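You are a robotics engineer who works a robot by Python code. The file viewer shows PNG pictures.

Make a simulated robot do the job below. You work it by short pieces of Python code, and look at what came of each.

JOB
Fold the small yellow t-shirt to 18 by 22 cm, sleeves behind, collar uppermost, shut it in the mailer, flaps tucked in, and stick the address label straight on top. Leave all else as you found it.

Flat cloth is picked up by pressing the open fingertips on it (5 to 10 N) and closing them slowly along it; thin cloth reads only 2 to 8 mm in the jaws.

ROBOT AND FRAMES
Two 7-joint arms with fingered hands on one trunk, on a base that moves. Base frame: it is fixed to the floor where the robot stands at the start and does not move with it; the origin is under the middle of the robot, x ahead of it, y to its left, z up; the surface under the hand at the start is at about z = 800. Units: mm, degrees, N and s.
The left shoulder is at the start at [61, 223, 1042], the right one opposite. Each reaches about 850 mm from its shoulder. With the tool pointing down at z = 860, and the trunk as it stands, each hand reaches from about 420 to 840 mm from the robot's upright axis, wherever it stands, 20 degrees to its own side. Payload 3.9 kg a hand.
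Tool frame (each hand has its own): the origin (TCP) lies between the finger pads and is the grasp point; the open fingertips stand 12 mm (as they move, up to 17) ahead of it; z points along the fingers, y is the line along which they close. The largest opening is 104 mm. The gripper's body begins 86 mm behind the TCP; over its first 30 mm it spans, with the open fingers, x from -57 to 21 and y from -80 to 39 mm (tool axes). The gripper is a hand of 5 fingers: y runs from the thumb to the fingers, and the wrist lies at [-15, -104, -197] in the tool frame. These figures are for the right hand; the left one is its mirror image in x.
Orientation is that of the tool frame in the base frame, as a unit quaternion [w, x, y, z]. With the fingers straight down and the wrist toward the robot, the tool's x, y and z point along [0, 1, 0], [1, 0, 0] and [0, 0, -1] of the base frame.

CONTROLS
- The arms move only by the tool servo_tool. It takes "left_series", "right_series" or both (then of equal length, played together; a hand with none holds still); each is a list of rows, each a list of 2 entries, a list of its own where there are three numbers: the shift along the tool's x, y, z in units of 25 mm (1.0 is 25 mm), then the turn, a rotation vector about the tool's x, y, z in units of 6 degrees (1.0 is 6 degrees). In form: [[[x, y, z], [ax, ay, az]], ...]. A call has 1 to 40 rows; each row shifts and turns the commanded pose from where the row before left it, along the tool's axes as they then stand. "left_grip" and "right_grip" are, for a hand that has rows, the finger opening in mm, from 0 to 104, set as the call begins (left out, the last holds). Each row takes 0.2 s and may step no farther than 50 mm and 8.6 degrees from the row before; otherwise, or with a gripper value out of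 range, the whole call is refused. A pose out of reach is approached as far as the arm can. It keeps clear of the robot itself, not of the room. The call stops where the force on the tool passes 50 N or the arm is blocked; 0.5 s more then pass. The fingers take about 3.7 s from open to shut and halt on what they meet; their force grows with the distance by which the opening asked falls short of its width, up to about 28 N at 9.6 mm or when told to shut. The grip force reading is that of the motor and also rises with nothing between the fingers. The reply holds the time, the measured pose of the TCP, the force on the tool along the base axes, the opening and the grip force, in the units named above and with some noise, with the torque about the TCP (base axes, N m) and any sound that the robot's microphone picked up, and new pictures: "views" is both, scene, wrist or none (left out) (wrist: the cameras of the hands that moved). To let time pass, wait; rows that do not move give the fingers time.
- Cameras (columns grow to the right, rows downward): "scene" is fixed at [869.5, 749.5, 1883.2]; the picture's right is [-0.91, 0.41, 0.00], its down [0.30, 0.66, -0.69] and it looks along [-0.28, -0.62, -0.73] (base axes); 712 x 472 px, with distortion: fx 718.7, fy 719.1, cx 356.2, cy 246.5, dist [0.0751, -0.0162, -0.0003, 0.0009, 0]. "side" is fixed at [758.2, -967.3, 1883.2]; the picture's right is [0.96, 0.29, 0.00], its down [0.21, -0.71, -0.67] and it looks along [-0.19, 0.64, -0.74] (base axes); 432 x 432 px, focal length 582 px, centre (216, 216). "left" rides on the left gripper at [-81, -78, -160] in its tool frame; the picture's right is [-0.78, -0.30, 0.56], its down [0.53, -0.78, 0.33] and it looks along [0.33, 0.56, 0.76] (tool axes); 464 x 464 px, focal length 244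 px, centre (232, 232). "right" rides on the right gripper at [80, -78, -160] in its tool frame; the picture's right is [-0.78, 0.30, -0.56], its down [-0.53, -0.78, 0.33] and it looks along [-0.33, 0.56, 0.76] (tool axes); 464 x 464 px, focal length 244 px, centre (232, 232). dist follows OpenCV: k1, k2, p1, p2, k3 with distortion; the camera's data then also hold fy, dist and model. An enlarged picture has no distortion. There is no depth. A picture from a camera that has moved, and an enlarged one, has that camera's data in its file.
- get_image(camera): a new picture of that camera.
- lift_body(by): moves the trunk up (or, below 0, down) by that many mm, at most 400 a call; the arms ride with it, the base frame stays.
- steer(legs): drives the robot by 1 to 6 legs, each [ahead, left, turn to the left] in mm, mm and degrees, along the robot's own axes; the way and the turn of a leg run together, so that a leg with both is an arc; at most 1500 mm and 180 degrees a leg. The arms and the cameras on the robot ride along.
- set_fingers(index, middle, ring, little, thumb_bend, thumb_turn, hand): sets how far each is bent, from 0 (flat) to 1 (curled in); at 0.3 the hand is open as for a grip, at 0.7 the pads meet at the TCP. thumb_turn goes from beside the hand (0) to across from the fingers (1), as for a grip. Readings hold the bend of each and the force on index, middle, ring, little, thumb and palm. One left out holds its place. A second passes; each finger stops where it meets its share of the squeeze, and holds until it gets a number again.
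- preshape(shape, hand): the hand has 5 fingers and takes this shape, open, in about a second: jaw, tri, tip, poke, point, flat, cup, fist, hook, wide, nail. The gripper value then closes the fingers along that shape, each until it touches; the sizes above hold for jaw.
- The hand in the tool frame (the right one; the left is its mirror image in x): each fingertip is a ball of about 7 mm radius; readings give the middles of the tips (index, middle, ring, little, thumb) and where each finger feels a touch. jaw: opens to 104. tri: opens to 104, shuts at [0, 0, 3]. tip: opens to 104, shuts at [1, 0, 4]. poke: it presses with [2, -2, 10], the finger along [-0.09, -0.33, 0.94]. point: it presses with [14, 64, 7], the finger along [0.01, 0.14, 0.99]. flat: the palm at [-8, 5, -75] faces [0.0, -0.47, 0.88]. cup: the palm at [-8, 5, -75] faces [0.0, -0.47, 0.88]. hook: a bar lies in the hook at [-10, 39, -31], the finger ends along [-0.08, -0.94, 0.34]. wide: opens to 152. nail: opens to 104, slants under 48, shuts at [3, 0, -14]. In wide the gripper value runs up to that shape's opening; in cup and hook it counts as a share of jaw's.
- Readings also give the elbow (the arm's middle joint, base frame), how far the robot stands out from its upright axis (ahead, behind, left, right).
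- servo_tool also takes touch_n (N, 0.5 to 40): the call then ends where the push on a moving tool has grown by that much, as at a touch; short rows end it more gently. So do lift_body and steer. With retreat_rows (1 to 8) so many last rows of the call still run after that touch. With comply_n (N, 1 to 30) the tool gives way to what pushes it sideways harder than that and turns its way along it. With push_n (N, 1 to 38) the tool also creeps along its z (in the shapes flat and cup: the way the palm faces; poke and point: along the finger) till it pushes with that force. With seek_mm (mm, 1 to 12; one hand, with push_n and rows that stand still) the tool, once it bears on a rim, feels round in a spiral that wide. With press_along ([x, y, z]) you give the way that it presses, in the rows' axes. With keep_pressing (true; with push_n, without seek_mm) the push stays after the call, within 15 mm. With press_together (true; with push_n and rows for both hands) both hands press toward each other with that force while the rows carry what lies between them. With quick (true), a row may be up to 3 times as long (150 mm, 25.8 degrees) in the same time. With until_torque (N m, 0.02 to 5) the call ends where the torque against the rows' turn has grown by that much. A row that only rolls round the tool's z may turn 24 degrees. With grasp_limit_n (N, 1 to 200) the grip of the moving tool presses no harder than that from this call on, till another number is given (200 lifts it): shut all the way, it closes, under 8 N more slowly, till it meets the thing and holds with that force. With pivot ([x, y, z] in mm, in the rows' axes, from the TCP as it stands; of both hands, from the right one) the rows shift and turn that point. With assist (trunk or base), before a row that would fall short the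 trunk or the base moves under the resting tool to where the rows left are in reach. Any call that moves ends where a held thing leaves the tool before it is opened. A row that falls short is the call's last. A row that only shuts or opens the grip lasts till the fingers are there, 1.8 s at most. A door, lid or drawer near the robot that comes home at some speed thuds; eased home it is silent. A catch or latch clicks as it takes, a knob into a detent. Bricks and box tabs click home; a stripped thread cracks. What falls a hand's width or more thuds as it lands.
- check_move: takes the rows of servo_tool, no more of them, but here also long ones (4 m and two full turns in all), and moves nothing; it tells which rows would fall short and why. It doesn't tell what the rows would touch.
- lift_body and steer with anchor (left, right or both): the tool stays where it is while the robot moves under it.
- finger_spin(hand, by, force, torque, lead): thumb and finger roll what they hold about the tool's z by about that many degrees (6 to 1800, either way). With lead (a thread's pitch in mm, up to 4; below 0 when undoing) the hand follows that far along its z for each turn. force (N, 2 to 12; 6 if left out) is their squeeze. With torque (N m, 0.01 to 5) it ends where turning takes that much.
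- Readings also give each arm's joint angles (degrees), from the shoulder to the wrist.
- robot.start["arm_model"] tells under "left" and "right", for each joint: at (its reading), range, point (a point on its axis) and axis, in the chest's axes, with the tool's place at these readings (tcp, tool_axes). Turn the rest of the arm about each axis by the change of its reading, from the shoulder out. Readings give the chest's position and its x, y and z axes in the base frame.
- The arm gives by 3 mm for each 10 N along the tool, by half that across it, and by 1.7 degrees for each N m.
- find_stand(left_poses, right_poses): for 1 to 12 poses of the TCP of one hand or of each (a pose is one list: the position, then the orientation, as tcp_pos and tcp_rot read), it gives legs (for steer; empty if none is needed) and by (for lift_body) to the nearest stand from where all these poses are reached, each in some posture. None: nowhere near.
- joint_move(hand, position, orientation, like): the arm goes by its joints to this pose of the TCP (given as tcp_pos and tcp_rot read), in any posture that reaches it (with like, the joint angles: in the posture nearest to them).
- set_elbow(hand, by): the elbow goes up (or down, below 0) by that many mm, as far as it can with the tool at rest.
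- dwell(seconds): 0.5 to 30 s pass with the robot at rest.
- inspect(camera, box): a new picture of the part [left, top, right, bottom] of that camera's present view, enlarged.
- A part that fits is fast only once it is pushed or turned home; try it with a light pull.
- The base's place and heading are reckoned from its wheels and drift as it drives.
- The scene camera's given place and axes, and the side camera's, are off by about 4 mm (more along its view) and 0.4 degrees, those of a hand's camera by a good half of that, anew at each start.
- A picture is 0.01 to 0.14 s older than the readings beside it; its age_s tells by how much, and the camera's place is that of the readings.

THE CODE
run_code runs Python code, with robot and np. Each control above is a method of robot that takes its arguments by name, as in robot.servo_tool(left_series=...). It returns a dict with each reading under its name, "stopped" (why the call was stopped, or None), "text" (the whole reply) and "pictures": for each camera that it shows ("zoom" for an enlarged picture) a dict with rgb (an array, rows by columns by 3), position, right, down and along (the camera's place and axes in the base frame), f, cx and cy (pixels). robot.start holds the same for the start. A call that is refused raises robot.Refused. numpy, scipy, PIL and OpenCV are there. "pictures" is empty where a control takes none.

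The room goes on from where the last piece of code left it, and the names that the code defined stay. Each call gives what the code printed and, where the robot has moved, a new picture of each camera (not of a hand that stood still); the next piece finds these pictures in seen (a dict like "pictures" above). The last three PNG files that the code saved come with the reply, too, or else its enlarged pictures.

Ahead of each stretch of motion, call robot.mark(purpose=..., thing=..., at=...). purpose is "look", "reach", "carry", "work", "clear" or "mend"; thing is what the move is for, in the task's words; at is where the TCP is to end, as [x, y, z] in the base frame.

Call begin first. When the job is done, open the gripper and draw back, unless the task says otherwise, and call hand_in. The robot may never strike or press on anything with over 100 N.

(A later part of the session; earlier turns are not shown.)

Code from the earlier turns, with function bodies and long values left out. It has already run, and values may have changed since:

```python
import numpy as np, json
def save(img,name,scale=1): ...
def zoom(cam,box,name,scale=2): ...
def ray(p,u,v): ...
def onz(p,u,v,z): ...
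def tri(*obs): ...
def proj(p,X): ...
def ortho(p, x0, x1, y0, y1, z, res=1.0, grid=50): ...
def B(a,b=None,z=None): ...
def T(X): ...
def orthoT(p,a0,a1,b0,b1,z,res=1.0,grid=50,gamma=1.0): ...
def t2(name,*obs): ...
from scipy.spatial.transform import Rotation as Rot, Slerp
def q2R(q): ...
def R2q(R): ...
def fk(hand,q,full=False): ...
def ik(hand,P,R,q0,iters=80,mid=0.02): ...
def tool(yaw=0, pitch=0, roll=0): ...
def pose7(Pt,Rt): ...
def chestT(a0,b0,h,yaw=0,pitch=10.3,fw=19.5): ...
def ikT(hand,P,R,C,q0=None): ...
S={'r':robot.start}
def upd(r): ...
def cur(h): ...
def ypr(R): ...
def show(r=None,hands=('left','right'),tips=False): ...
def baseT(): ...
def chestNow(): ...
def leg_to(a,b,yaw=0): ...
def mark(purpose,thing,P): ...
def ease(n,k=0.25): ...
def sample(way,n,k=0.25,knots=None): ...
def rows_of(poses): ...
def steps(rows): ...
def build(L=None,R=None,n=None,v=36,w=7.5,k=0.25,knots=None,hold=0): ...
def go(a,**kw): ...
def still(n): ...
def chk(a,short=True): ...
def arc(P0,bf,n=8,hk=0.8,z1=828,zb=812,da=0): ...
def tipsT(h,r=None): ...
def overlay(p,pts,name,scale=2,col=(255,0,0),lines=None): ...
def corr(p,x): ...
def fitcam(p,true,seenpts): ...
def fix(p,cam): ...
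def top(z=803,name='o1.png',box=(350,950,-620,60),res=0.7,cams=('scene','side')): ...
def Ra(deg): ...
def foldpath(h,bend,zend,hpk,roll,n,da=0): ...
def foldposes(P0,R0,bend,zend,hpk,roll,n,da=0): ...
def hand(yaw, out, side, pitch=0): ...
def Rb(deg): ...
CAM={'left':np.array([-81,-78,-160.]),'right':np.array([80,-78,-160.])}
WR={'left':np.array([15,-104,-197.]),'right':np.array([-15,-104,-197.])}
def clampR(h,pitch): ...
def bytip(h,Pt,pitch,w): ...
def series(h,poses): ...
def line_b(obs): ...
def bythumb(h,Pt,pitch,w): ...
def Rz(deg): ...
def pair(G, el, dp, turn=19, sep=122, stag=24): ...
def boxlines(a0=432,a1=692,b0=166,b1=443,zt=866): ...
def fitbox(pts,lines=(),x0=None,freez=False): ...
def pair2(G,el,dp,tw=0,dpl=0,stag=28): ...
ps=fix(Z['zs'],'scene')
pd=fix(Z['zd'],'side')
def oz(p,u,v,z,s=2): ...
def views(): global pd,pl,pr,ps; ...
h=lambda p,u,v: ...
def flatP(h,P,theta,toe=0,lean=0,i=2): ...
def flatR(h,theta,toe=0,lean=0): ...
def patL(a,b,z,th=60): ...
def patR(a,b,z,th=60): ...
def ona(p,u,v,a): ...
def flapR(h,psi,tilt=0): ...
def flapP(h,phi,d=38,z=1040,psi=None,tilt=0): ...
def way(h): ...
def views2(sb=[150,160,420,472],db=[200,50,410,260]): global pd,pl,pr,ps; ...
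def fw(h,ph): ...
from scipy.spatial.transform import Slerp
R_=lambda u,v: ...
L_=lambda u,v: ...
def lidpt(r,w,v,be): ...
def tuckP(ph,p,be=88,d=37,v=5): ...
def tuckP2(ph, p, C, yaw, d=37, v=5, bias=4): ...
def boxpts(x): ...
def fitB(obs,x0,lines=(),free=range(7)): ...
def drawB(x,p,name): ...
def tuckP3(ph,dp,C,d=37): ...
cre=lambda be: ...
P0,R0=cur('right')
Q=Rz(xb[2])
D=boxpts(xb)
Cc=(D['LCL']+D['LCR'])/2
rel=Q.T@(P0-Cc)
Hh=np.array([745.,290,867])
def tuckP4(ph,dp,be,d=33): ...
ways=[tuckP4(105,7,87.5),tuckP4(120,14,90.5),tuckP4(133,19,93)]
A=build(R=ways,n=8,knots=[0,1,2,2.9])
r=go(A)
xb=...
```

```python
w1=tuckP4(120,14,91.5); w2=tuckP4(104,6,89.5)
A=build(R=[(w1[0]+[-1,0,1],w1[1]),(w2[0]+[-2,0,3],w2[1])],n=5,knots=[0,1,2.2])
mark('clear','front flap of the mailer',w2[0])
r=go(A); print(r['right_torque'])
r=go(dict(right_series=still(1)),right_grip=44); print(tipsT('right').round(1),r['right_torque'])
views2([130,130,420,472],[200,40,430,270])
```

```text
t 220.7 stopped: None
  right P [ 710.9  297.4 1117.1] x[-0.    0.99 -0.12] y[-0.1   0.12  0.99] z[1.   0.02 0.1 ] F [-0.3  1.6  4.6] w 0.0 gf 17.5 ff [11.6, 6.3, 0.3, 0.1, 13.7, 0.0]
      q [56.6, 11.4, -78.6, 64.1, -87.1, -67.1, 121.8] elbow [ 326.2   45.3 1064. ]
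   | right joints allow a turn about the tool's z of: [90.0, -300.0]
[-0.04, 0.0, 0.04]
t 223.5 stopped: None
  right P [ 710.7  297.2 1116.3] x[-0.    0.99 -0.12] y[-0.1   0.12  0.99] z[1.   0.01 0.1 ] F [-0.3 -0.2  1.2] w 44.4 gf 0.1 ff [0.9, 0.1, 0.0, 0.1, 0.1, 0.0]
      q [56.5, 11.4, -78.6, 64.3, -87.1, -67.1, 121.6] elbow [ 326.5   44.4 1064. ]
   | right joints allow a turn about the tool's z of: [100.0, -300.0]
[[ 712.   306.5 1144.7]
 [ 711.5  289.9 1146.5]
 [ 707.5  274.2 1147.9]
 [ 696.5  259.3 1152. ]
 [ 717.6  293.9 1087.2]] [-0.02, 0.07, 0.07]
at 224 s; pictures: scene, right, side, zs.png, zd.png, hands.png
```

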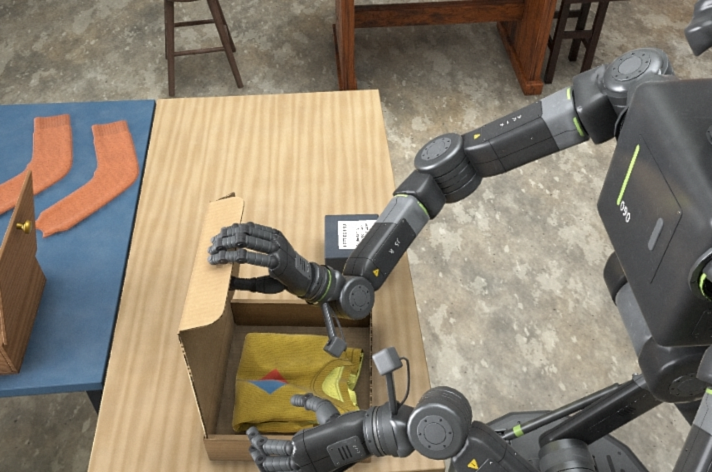

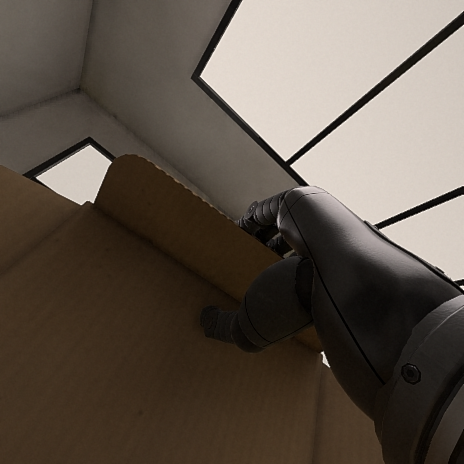

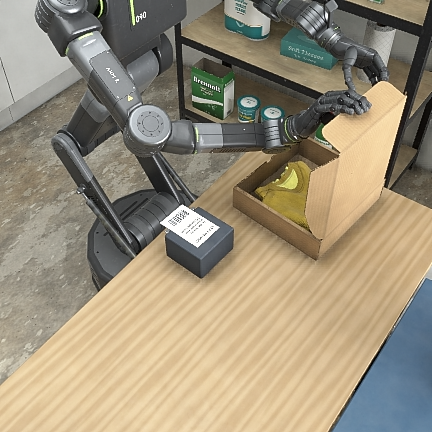

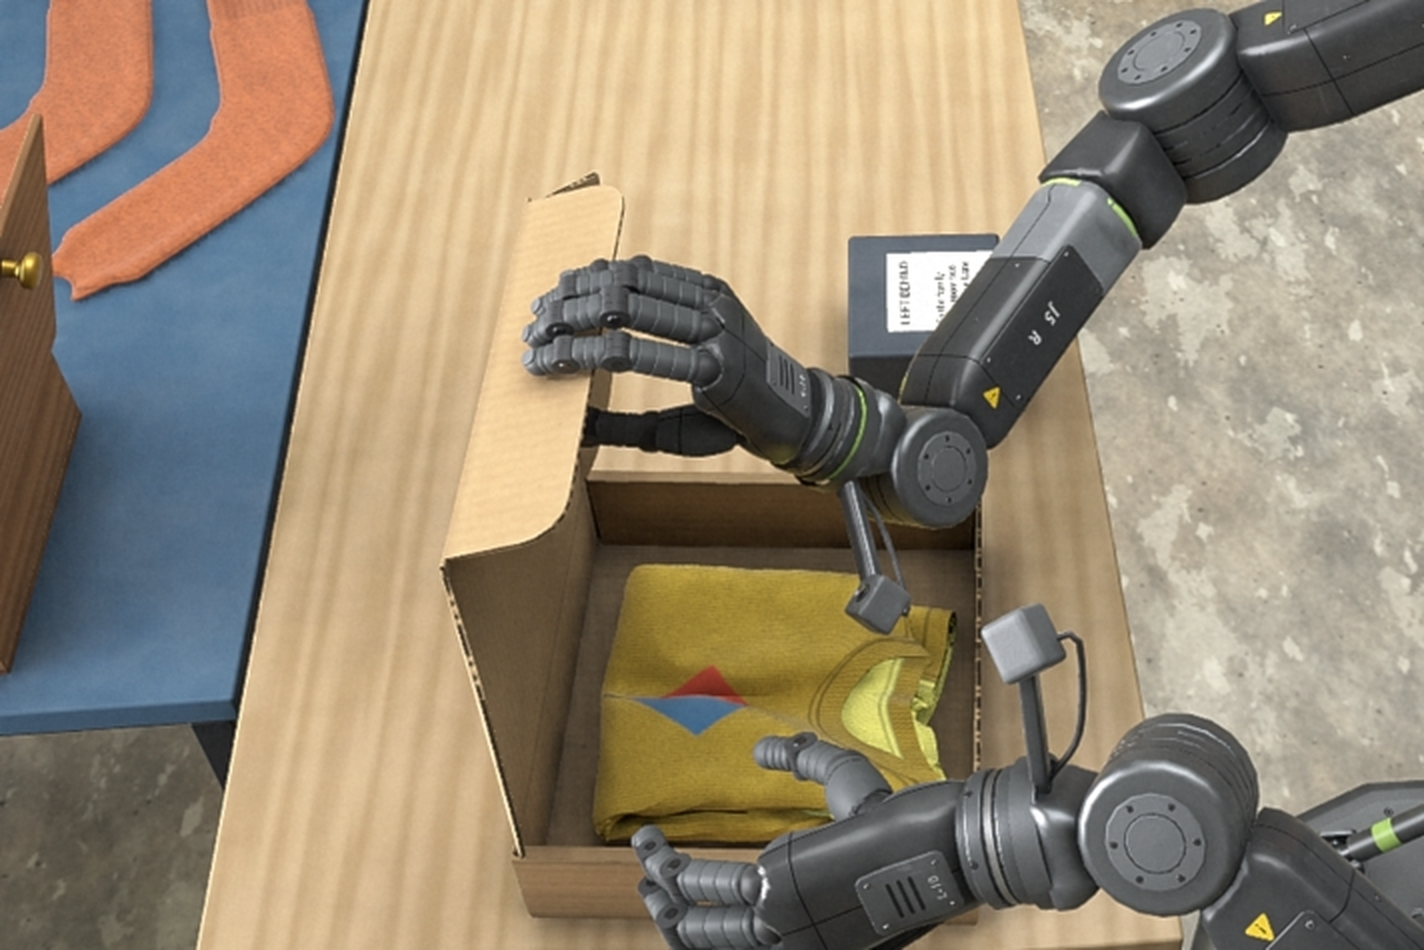

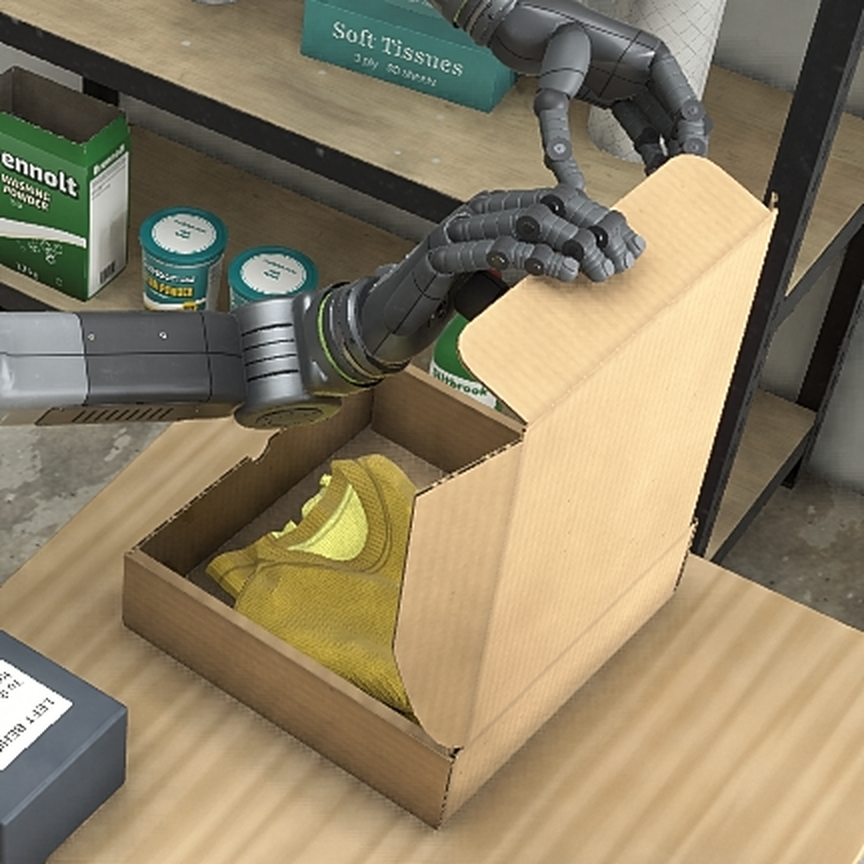

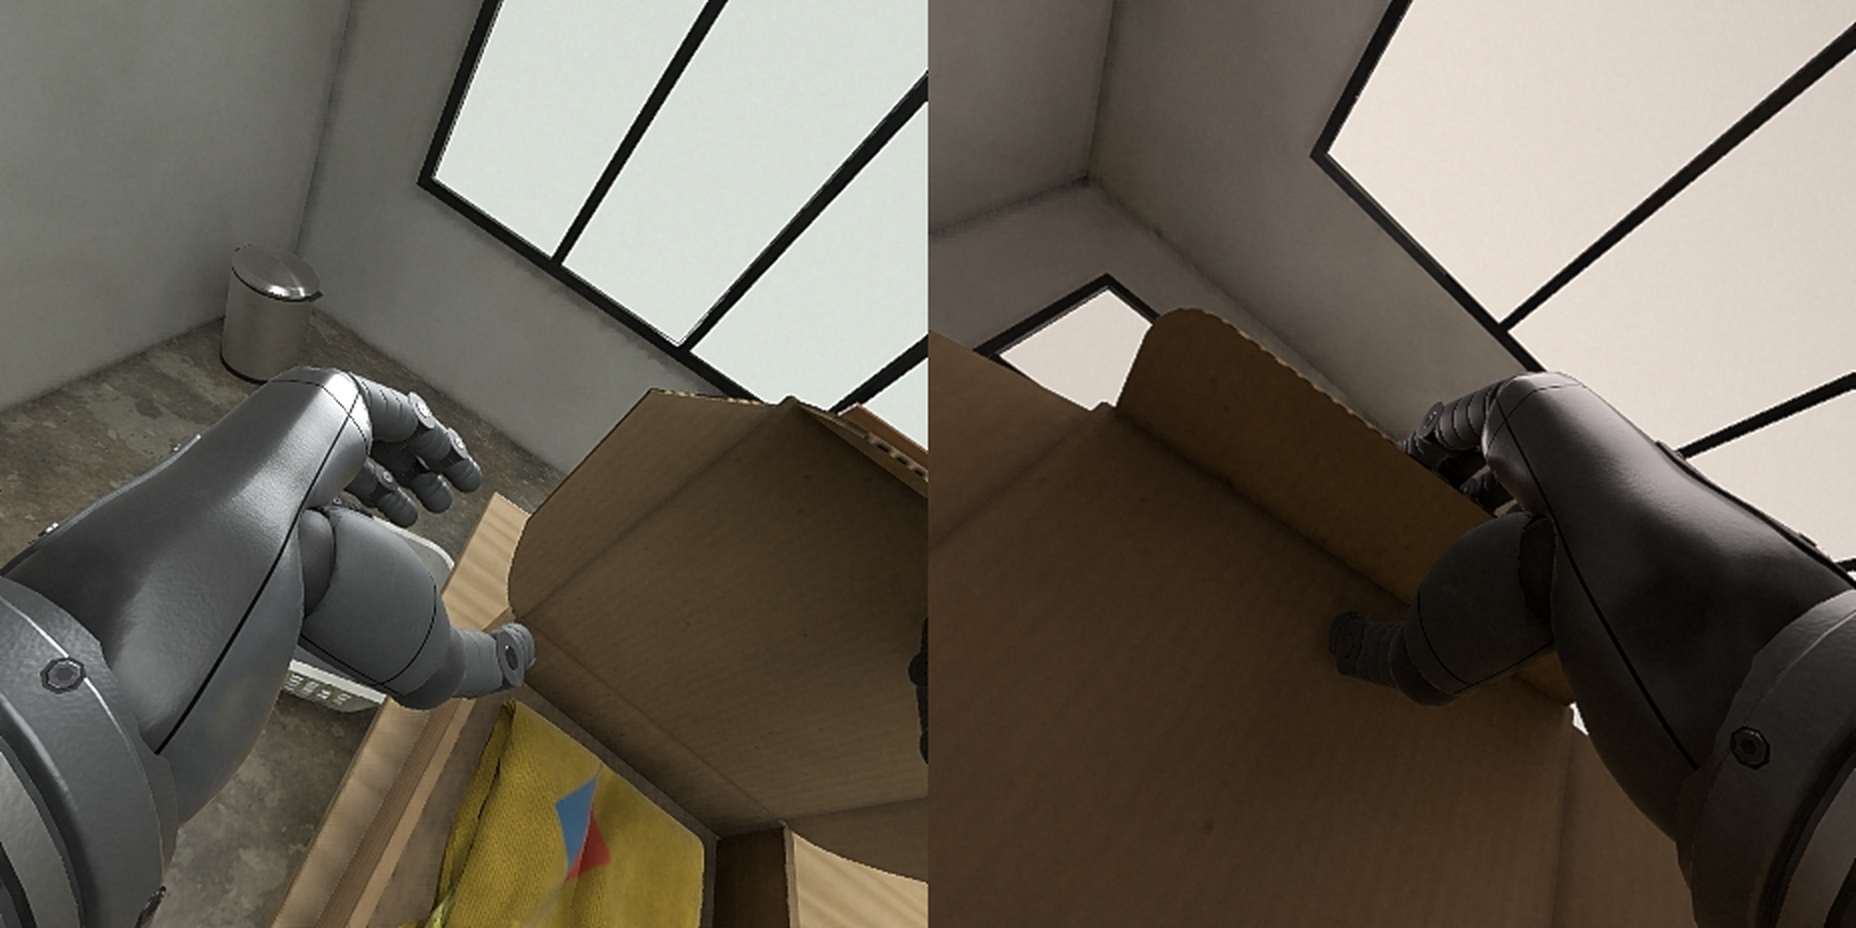

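```python
xb=fitB([(ps,'BLr',514,858),(ps,'BLb',528,917),(ps,'LCL',443,566),(ps,'FTL',484,708),(ps,'LCR',530,201),(ps,'FTR',597,175),(pd,'FRr',124,556),(pd,'FRb',124,625),(pd,'BRb',438,828),(pd,'BRr',452,748),(pd,'BLr',697,520),(pd,'BLb',680,590),(pd,'LCR',526,428),(pd,'FTR',415,494),(pd,'LCL',774,208)],[745,290,-5,90,60,25,25],lines=[(ps,'TL','TR',573,470),(ps,'TL','TR',620,235),(pd,'TL','TR',490,305),(pd,'TL','TR',650,178)])
BX=dict(H=np.array([xb[0],xb[1],867.]),yaw=xb[2])
MT={'left':np.array([11,59,4.]),'right':np.array([-11,59,4.])}
def sideP(h,r,w,v,be,psi,th,H=None,yaw=None):
    # middle fingertip at (r,w,v) of the lid; th: hand points that far below the horizontal
    s=1 if h=='left' else -1; H=BX['H'] if H is None else np.array(H,float); yaw=BX['yaw'] if yaw is None else yaw; b=np.radians(be)
    tip=H+Rz(yaw)@np.array([-r*np.cos(b)-w*np.sin(b),s*v,r*np.sin(b)-w*np.cos(b)])
    R_=Rz(yaw)@Rot.from_euler('y',th,degrees=True).as_matrix()@flapR(h,psi,0)
    return (tip-R_@MT[h],R_)
PL_,PR_=sideP('left',198,75,208,90,62,30),sideP('right',198,75,208,90,62,30)
Pr,Rr=cur('right'); sl=Slerp([0,1],Rot.from_matrix([Rr,PR_[1]]))
R=[(Pr+[-6,0,14],Rr),(Pr+[-55,-8,22],sl(0.08).as_matrix()),(np.array([625,215,1100]),sl(0.55).as_matrix()),PR_]
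n=17; kn=[0,0.8,2,4.6,7]
AR=build(R=R,n=n,knots=kn); 
Pl,Rl=cur('left')
AL=build(L=[PL_],n=8); AL['left_series']=still(n-8)+AL['left_series']; A={**AL,**AR}; chk(A)
wl=[cur('left')]*(n-8)+sample([cur('left'),PL_],8); wr=sample([cur('right')]+R,n,0.25,kn)
for i,((P_,R__),(Pl_,Rl_)) in enumerate(zip(wr,wl)):
    print(i,(P_+R__@np.array([6,59,4])).round(),(P_+R__@np.array([0,-60,2])).round(),'cam',(P_+R__@CAM['right']).round(),'Lcam',(Pl_+Rl_@CAM['left']).round(),'Lwr',(Pl_+Rl_@WR['left']).round(),'Lth',(Pl_+Rl_@np.array([0,-60,2])).round())
print(boxpts(xb)['FTR'],boxpts(xb)['FTL'])
```

```text
Ha,Hb,yaw,beta,tuck,flapL,flapR [744.9, 289.8, -5.6, 89.1, 71.9, 24.3, 28.2] res [-2, 5, 2, 2, -2, 3, -3, -10, -2, -1, -2, 0, 2, -3, 0, -3, 0, -1, 0, 11, -1, 0, -5, 0, -2, -3, 2, -4, 0, -2, -3, 1, -1, -4]
{'left_series': (17, array([11.8,  3.6])), 'right_series': (17, array([27.1, 11. ]))} every row is in reach
0 [ 709.  310. 1174.] [ 719.  290. 1057.] cam [ 559.  365. 1014.] Lcam [ 505.  531. 1191.] Lwr [ 434.  571. 1123.] Lth [ 588.  464. 1044.]
1 [ 709.  310. 1177.] [ 718.  290. 1060.] cam [ 559.  365. 1017.] Lcam [ 505.  531. 1191.] Lwr [ 434.  571. 1123.] Lth [ 588.  464. 1044.]
2 [ 707.  310. 1182.] [ 717.  290. 1065.] cam [ 557.  365. 1022.] Lcam [ 505.  531. 1191.] Lwr [ 434.  571. 1123.] Lth [ 588.  464. 1044.]
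3 [ 704.  310. 1187.] [ 714.  290. 1070.] cam [ 554.  365. 1027.] Lcam [ 505.  531. 1191.] Lwr [ 434.  571. 1123.] Lth [ 588.  464. 1044.]
4 [ 693.  307. 1192.] [ 701.  291. 1074.] cam [ 540.  368. 1037.] Lcam [ 505.  531. 1191.] Lwr [ 434.  571. 1123.] Lth [ 588.  464. 1044.]
5 [ 668.  300. 1196.] [ 672.  291. 1078.] cam [ 511.  370. 1050.] Lcam [ 505.  531. 1191.] Lwr [ 434.  571. 1123.] Lth [ 588.  464. 1044.]
6 [ 656.  288. 1197.] [ 654.  292. 1078.] cam [ 493.  374. 1066.] Lcam [ 505.  531. 1191.] Lwr [ 434.  571. 1123.] Lth [ 588.  464. 1044.]
7 [ 651.  267. 1190.] [ 641.  291. 1074.] cam [ 480.  374. 1088.] Lcam [ 505.  531. 1191.] Lwr [ 434.  571. 1123.] Lth [ 588.  464. 1044.]
8 [ 647.  242. 1178.] [ 629.  285. 1068.] cam [ 470.  364. 1108.] Lcam [ 505.  531. 1191.] Lwr [ 434.  571. 1123.] Lth [ 588.  464. 1044.]
9 [ 645.  215. 1162.] [ 619.  276. 1063.] cam [ 465.  347. 1127.] Lcam [ 505.  531. 1191.] Lwr [ 434.  571. 1123.] Lth [ 588.  464. 1044.]
10 [ 645.  189. 1146.] [ 613.  266. 1061.] cam [ 465.  325. 1148.] Lcam [ 507.  528. 1194.] Lwr [ 435.  566. 1127.] Lth [ 591.  460. 1047.]
11 [ 647.  166. 1134.] [ 609.  257. 1066.] cam [ 469.  300. 1173.] Lcam [ 513.  520. 1202.] Lwr [ 438.  554. 1134.] Lth [ 597.  453. 1055.]
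12 [ 649.  145. 1121.] [ 608.  246. 1073.] cam [ 477.  270. 1196.] Lcam [ 520.  511. 1211.] Lwr [ 442.  539. 1144.] Lth [ 604.  443. 1064.]
13 [ 652.  126. 1107.] [ 608.  233. 1081.] cam [ 487.  236. 1217.] Lcam [ 528.  501. 1220.] Lwr [ 447.  523. 1155.] Lth [ 612.  433. 1074.]
14 [ 654.  111. 1096.] [ 609.  221. 1089.] cam [ 498.  203. 1231.] Lcam [ 535.  492. 1229.] Lwr [ 452.  508. 1165.] Lth [ 619.  424. 1083.]
15 [ 656.  100. 1088.] [ 612.  210. 1096.] cam [ 508.  177. 1240.] Lcam [ 543.  483. 1239.] Lwr [ 458.  493. 1176.] Lth [ 627.  415. 1093.]
16 [ 657.   93. 1083.] [ 614.  203. 1101.] cam [ 515.  158. 1246.] Lcam [ 549.  477. 1246.] Lwr [ 462.  482. 1185.] Lth [ 633.  408. 1100.]
17 [ 659.   89. 1080.] [ 616.  198. 1103.] cam [ 519.  147. 1248.] Lcam [ 552.  473. 1249.] Lwr [ 465.  476. 1189.] Lth [ 636.  405. 1103.]
[ 697.   116.  1096.6] [ 735.1  471.  1096.6]
at 224 s; pictures: scene, side
```

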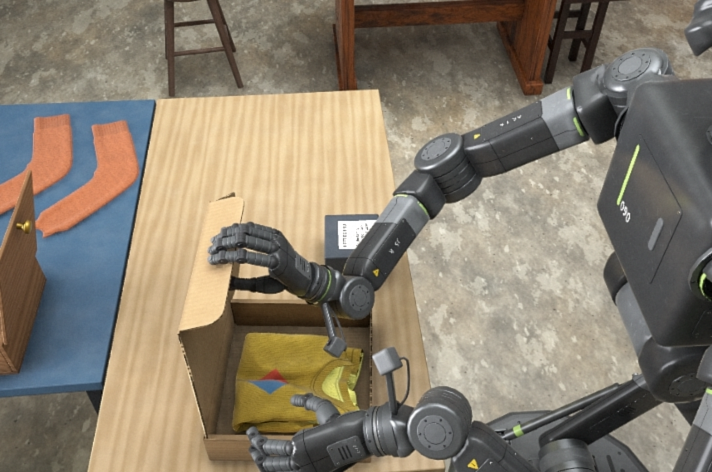

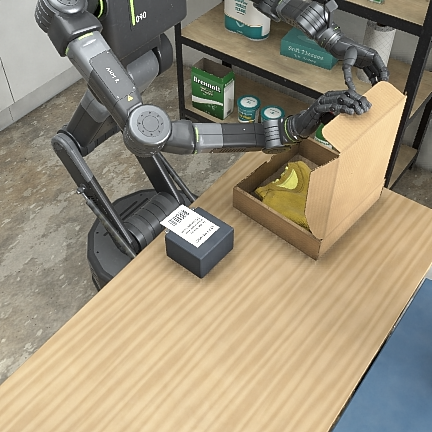

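```python
n=23
AR=build(R=R,n=n,knots=kn); AL=build(L=[PL_],n=9); AL['left_series']=still(n-9)+AL['left_series']; A={**AL,**AR}; print({k:np.round(steps(v),1) for k,v in A.items()})
mark('reach','side flaps of the mailer',PR_[0])
r=go(A,right_grip=104,left_grip=104,grasp_limit_n=200)
for hh in ('left','right'):
    r=upd(robot.set_fingers(little=0.12,thumb_bend=0.3,thumb_turn=0.0,hand=hh))
show(); print(r['left_fingertips'],r['right_fingertips'],r['left_bend'],r['right_bend'])
views2([130,130,420,472],[200,40,430,270])
```

```text
{'left_series': array([10.5,  3.2]), 'right_series': array([19.8,  8.2])}
t 229.4 stopped: None
  left P [ 664.6  456.1 1090.4] x[-0.5   0.05 -0.86] y[ 0.49  0.84 -0.24] z[ 0.71 -0.54 -0.45] F [-0.2  0.3  0. ] w 101.7 gf 0.1 ff [0.0, 0.1, 0.0, 0.1, 0.2, 0.1]
      q [42.1, 22.0, -32.4, 106.5, 3.6, -82.3, 124.8] elbow [ 282.4  650.8 1023. ]
  right P [ 633.6  141.6 1086.7] x[ 0.5  -0.05  0.87] y[ 0.31 -0.92 -0.23] z[ 0.81  0.39 -0.44] F [ 0.1 -0.4  0.2] w 98.0 gf 0.1 ff [0.0, 0.0, 0.0, 0.0, 0.1, 0.0]
      q [34.7, 12.9, -24.8, 111.7, -11.6, -90.0, 120.7] elbow [249.8  27.1 986. ]
   | left joints allow a turn about the tool's z of: [360.0, -90.0]
   | right joints allow a turn about the tool's z of: [60.0, -360.0]
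t 232.7 stopped: None
  left P [ 664.6  456.1 1090.6] x[-0.5   0.05 -0.86] y[ 0.49  0.84 -0.24] z[ 0.71 -0.54 -0.45] F [-0.4  0.5  0. ] w 141.0 gf 0.2 ff [0.1, 0.0, 0.0, 0.0, 0.0, 0.0]
      q [42.2, 22.0, -32.4, 106.5, 3.6, -82.3, 124.8] elbow [ 282.4  650.8 1023. ]
  right P [ 633.6  141.6 1086.7] x[ 0.5  -0.05  0.87] y[ 0.31 -0.92 -0.23] z[ 0.81  0.39 -0.44] F [ 0.1 -0.3  0.3] w 112.7 gf 0.1 ff [0.0, 0.0, 0.0, 0.1, 0.1, 0.0]
      q [34.7, 12.9, -24.8, 111.7, -11.5, -90.0, 120.7] elbow [249.8  27.1 986. ]
[[-5.9, 58.1, 3.3], [11.6, 58.8, 4.4], [26.8, 60.7, -0.2], [48.9, 70.5, -29.3], [-106.7, -31.5, -75.2]] [[6.0, 58.4, 2.6], [-11.2, 58.6, 3.8], [-27.1, 58.8, 1.1], [-49.2, 68.5, -28.9], [55.0, -59.3, -11.1]] [0.31, 0.3, 0.3, 0.11, 0.28, 0.04] [0.3, 0.3, 0.3, 0.13, 0.27, 0.64]
at 233 s; pictures: scene, right, left, side, zs.png, zd.png, hands.png
```

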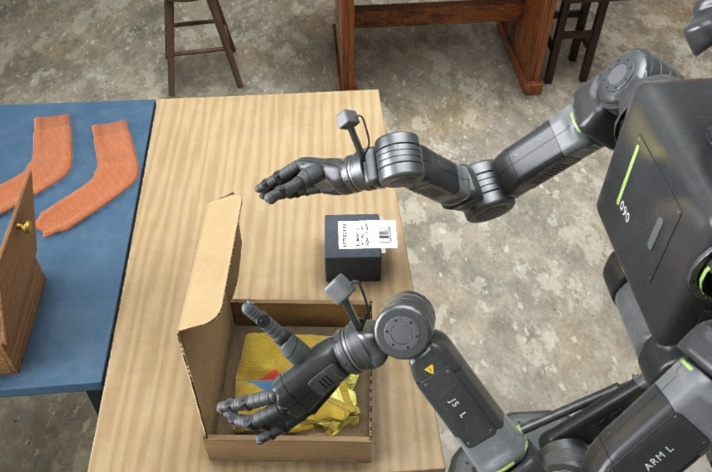

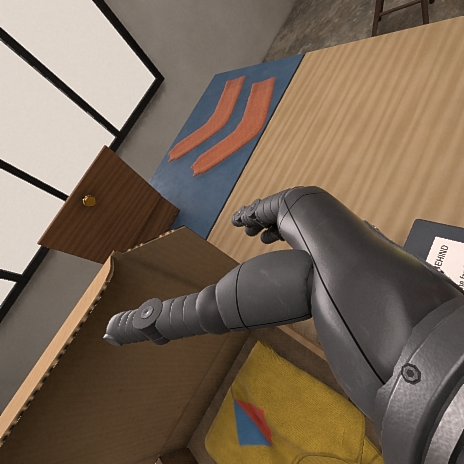

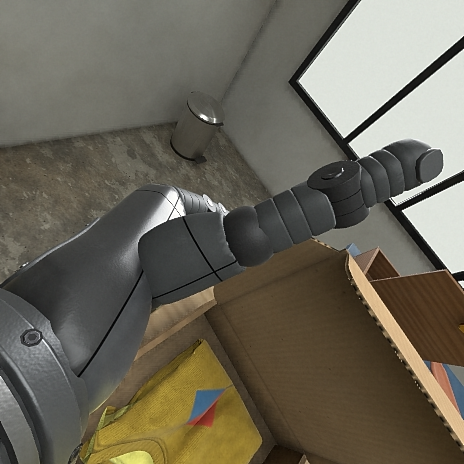

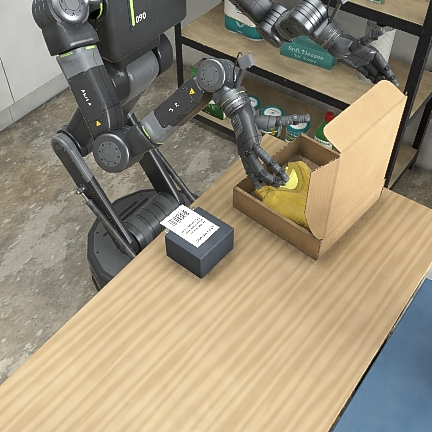

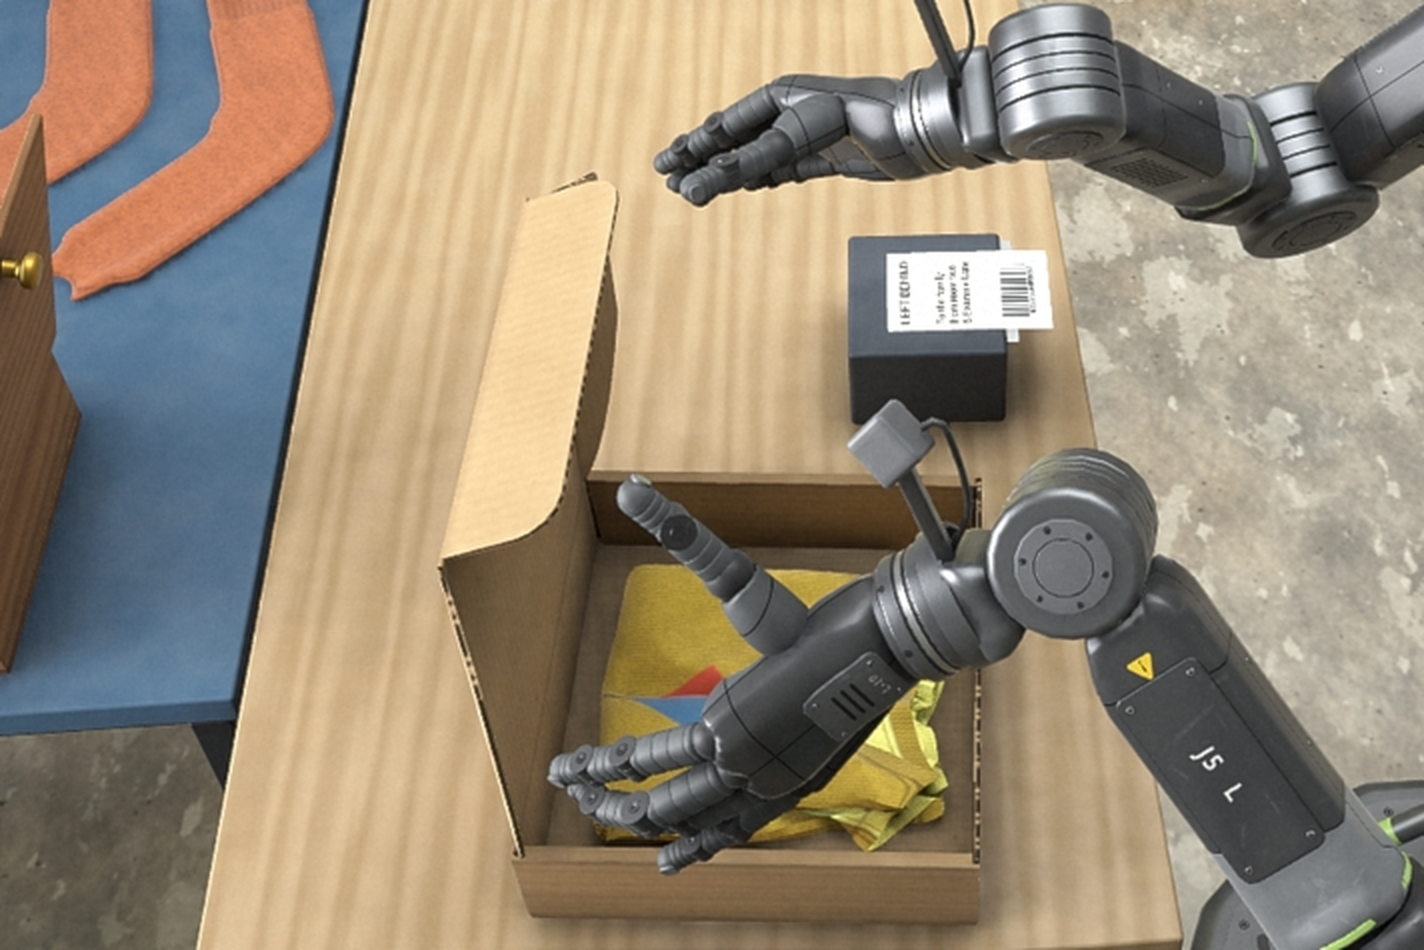

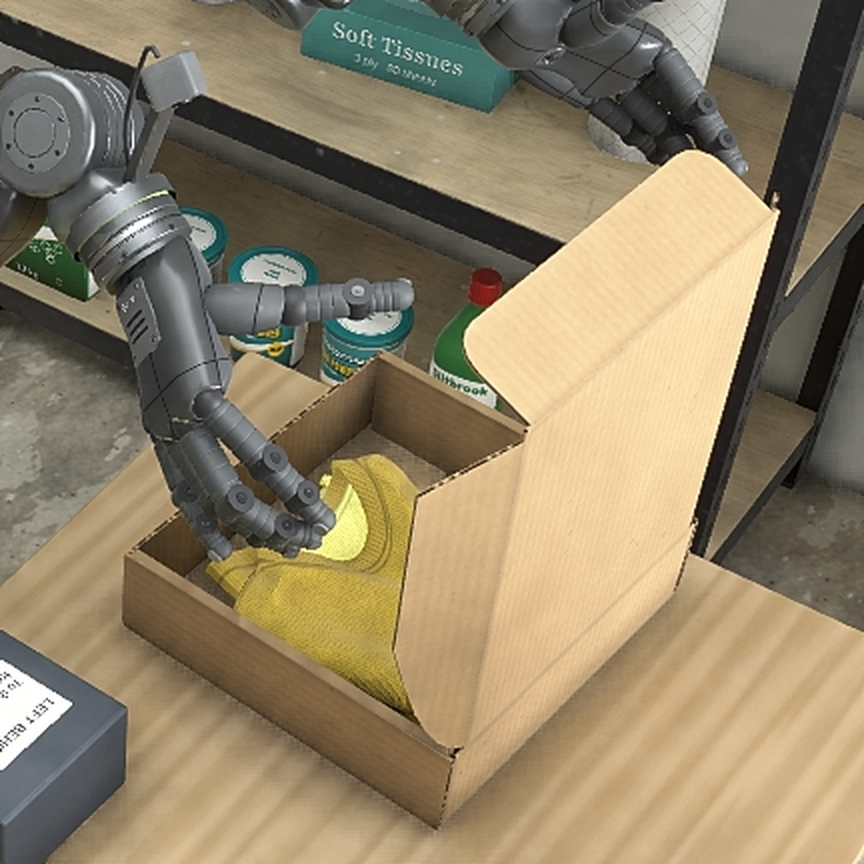

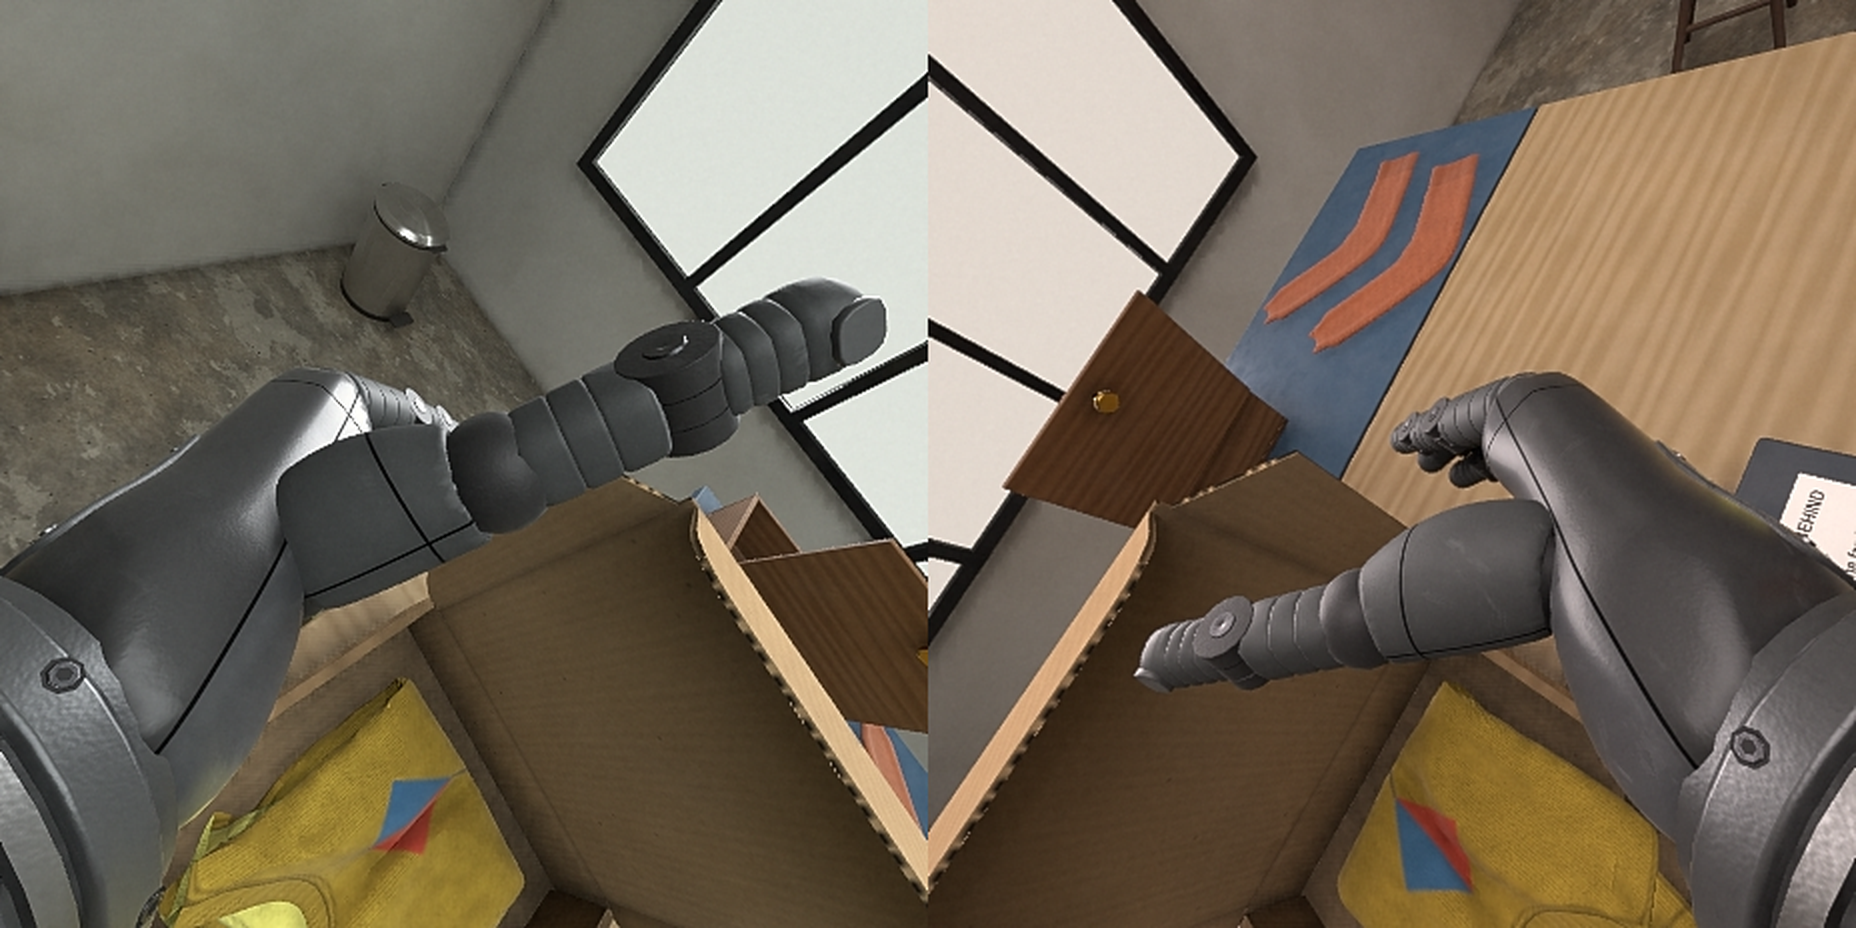

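```python
r=robot.get_image(camera='right'); print(r['text'][:300]); save(r['pictures']['right']['rgb'],'o1.png')
def tipwv(ph,psi):
    f=np.radians(ph); e=np.radians(psi-10)
    if ph<psi-10:
        E=np.array([58*np.sin(f),126.5+58*np.cos(f)])
        return E+19*np.array([-np.sin(e),-np.cos(e)])+9*np.array([-np.cos(e),np.sin(e)])
    return np.array([0,126.5])+39*np.array([np.sin(f),np.cos(f)])+9*np.array([-np.cos(f),np.sin(f)])
for ph,psi in ((25,68),(40,68),(55,67),(70,62),(82,56),(94,50)): print(ph,psi,tipwv(ph,psi).round(1))
```

```text
taken
25 68 [  3.6 176.6]
40 68 [ 16.4 168.5]
55 67 [ 26.7 157. ]
70 62 [ 33.6 148.3]
82 56 [ 37.4 140.8]
94 50 [ 39.5 132.8]
at 233 s; pictures: o1.png
```

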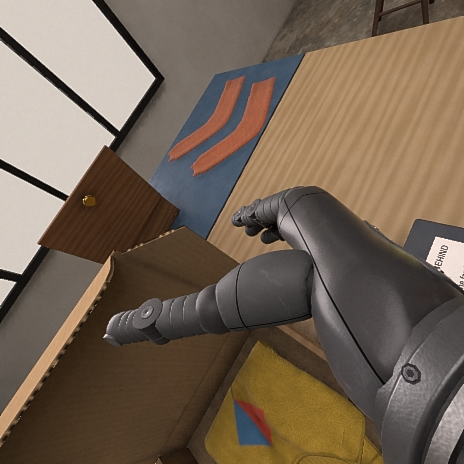

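```python
A=build(L=[sideP('left',198,32,203,90,66,30)],R=[sideP('right',198,32,203,90,66,30)],n=6)
mark('reach','side flaps of the mailer',sideP('right',198,4,185,90,68,30)[0])
r=go(A); print(r['left_fingertips'],r['right_fingertips'],r['left_bend'],r['right_bend'])
```

```text
t 234.4 stopped: None
  left P [ 708.7  443.6 1087.7] x[-0.5   0.05 -0.87] y[ 0.44  0.88 -0.2 ] z[ 0.75 -0.48 -0.46] F [-0.3  0.5  0.2] w 142.6 gf 0.1 ff [0.0, 0.1, 0.0, 0.1, 0.0, 0.0]
      q [47.2, 16.6, -35.1, 94.9, -2.0, -79.6, 125.7] elbow [ 306.7  619.2 1037. ]
  right P [ 679.9  144.2 1088.4] x[ 0.5  -0.05  0.86] y[ 0.27 -0.94 -0.21] z[ 0.82  0.34 -0.46] F [-0.1 -0.6  0.1] w 141.0 gf 0.0 ff [0.0, 0.1, 0.0, 0.1, 0.1, 0.1]
      q [42.2, 12.4, -28.9, 100.0, -12.0, -87.6, 125.0] elbow [ 281.7   30.2 1013. ]
   | left joints allow a turn about the tool's z of: [360.0, -180.0]
   | right joints allow a turn about the tool's z of: [120.0, -360.0]
[[-5.9, 58.1, 3.3], [11.6, 58.8, 4.4], [26.8, 60.7, -0.2], [48.9, 70.5, -29.3], [-107.9, -28.8, -80.2]] [[6.0, 58.4, 2.6], [-11.2, 58.6, 3.8], [-27.1, 58.8, 1.1], [-49.2, 68.5, -28.9], [107.0, -31.0, -74.9]] [0.31, 0.3, 0.3, 0.11, 0.29, 0.01] [0.3, 0.3, 0.3, 0.12, 0.34, 0.07]
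at 234 s; pictures: scene, right, left, side
```

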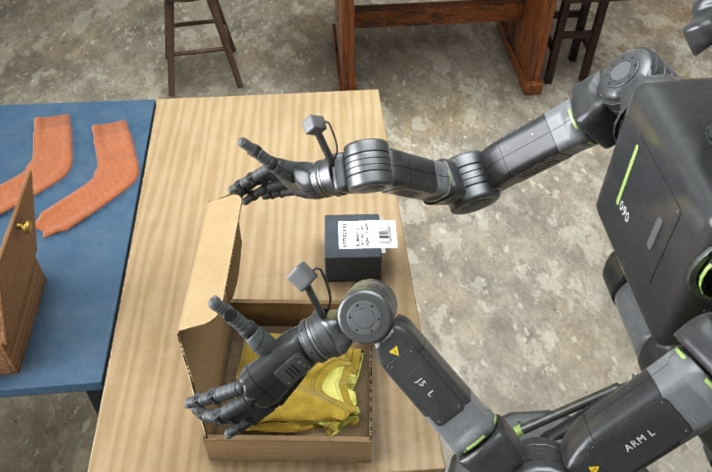

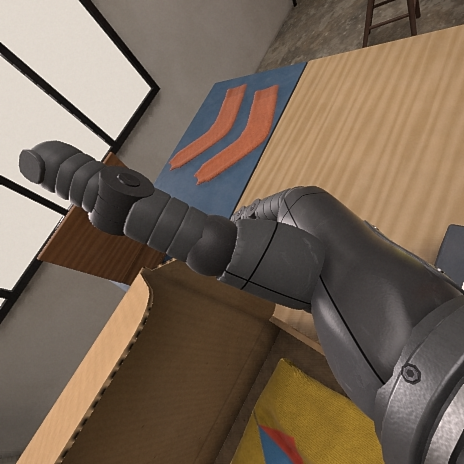

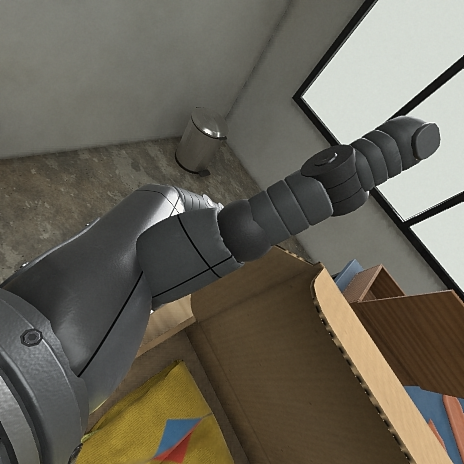

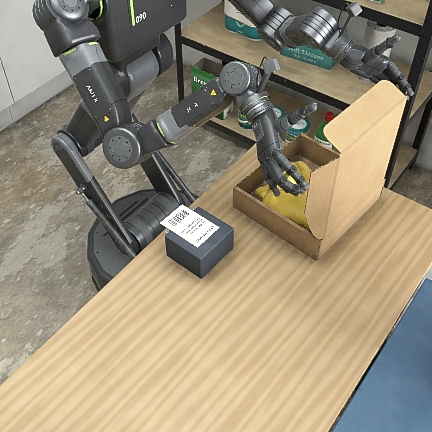

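```python
Wp=[(9,194,68),(4,179,68),(15,167,68),(26,154,67),(33,144,63)]
A=build(L=[sideP('left',198,w,v,90,p,30) for w,v,p in Wp],R=[sideP('right',198,w,v,90,p,30) for w,v,p in Wp],n=11,knots=[0,1.3,2.3,3.4,4.6,5.6]); chk(A)
mark('work','side flaps of the mailer',sideP('right',198,39,126,90,50,30)[0])
r=go(A); print(tipsT('left').round(1),tipsT('right').round(1))
views2([130,130,420,472],[200,40,430,270])
```

```text
{'left_series': (11, array([10.6,  1.8])), 'right_series': (11, array([10.9,  1.8]))} every row is in reach
t 237.2 stopped: None
  left P [ 700.9  390.9 1089.9] x[-0.5   0.05 -0.87] y[ 0.47  0.85 -0.23] z[ 0.73 -0.52 -0.45] F [0.1 4.9 0.5] w 143.3 gf 1.9 ff [2.8, 0.0, 1.3, 0.0, 0.0, 0.1]
      q [49.3, 12.8, -39.7, 93.9, -2.7, -81.3, 129.6] elbow [ 317.1  596.4 1041. ]
  right P [ 682.6  199.7 1089.6] x[ 0.49 -0.05  0.87] y[ 0.3  -0.93 -0.22] z[ 0.82  0.37 -0.45] F [-0.  -4.6  0.1] w 143.3 gf 1.6 ff [3.8, 0.0, 0.6, 0.0, 0.0, 0.1]
      q [47.0, 11.2, -38.6, 96.9, -10.8, -89.2, 133.2] elbow [ 300.4   40.2 1031. ]
   | left joints allow a turn about the tool's z of: [360.0, -120.0]
   | right joints allow a turn about the tool's z of: [100.0, -120.0]
[[ 734.3  441.6 1080.5]
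 [ 725.9  439.3 1064.6]
 [ 715.   444.3 1051.7]
 [ 688.3  468.5 1044.7]
 [ 682.6  403.  1225.6]] [[ 704.8  143.1 1080.8]
 [ 697.6  147.2 1065.3]
 [ 686.6  145.  1052.1]
 [ 655.   127.7 1044.7]
 [ 662.9  191.6 1225.4]]
at 237 s; pictures: scene, right, left, side, zs.png, zd.png, hands.png
```

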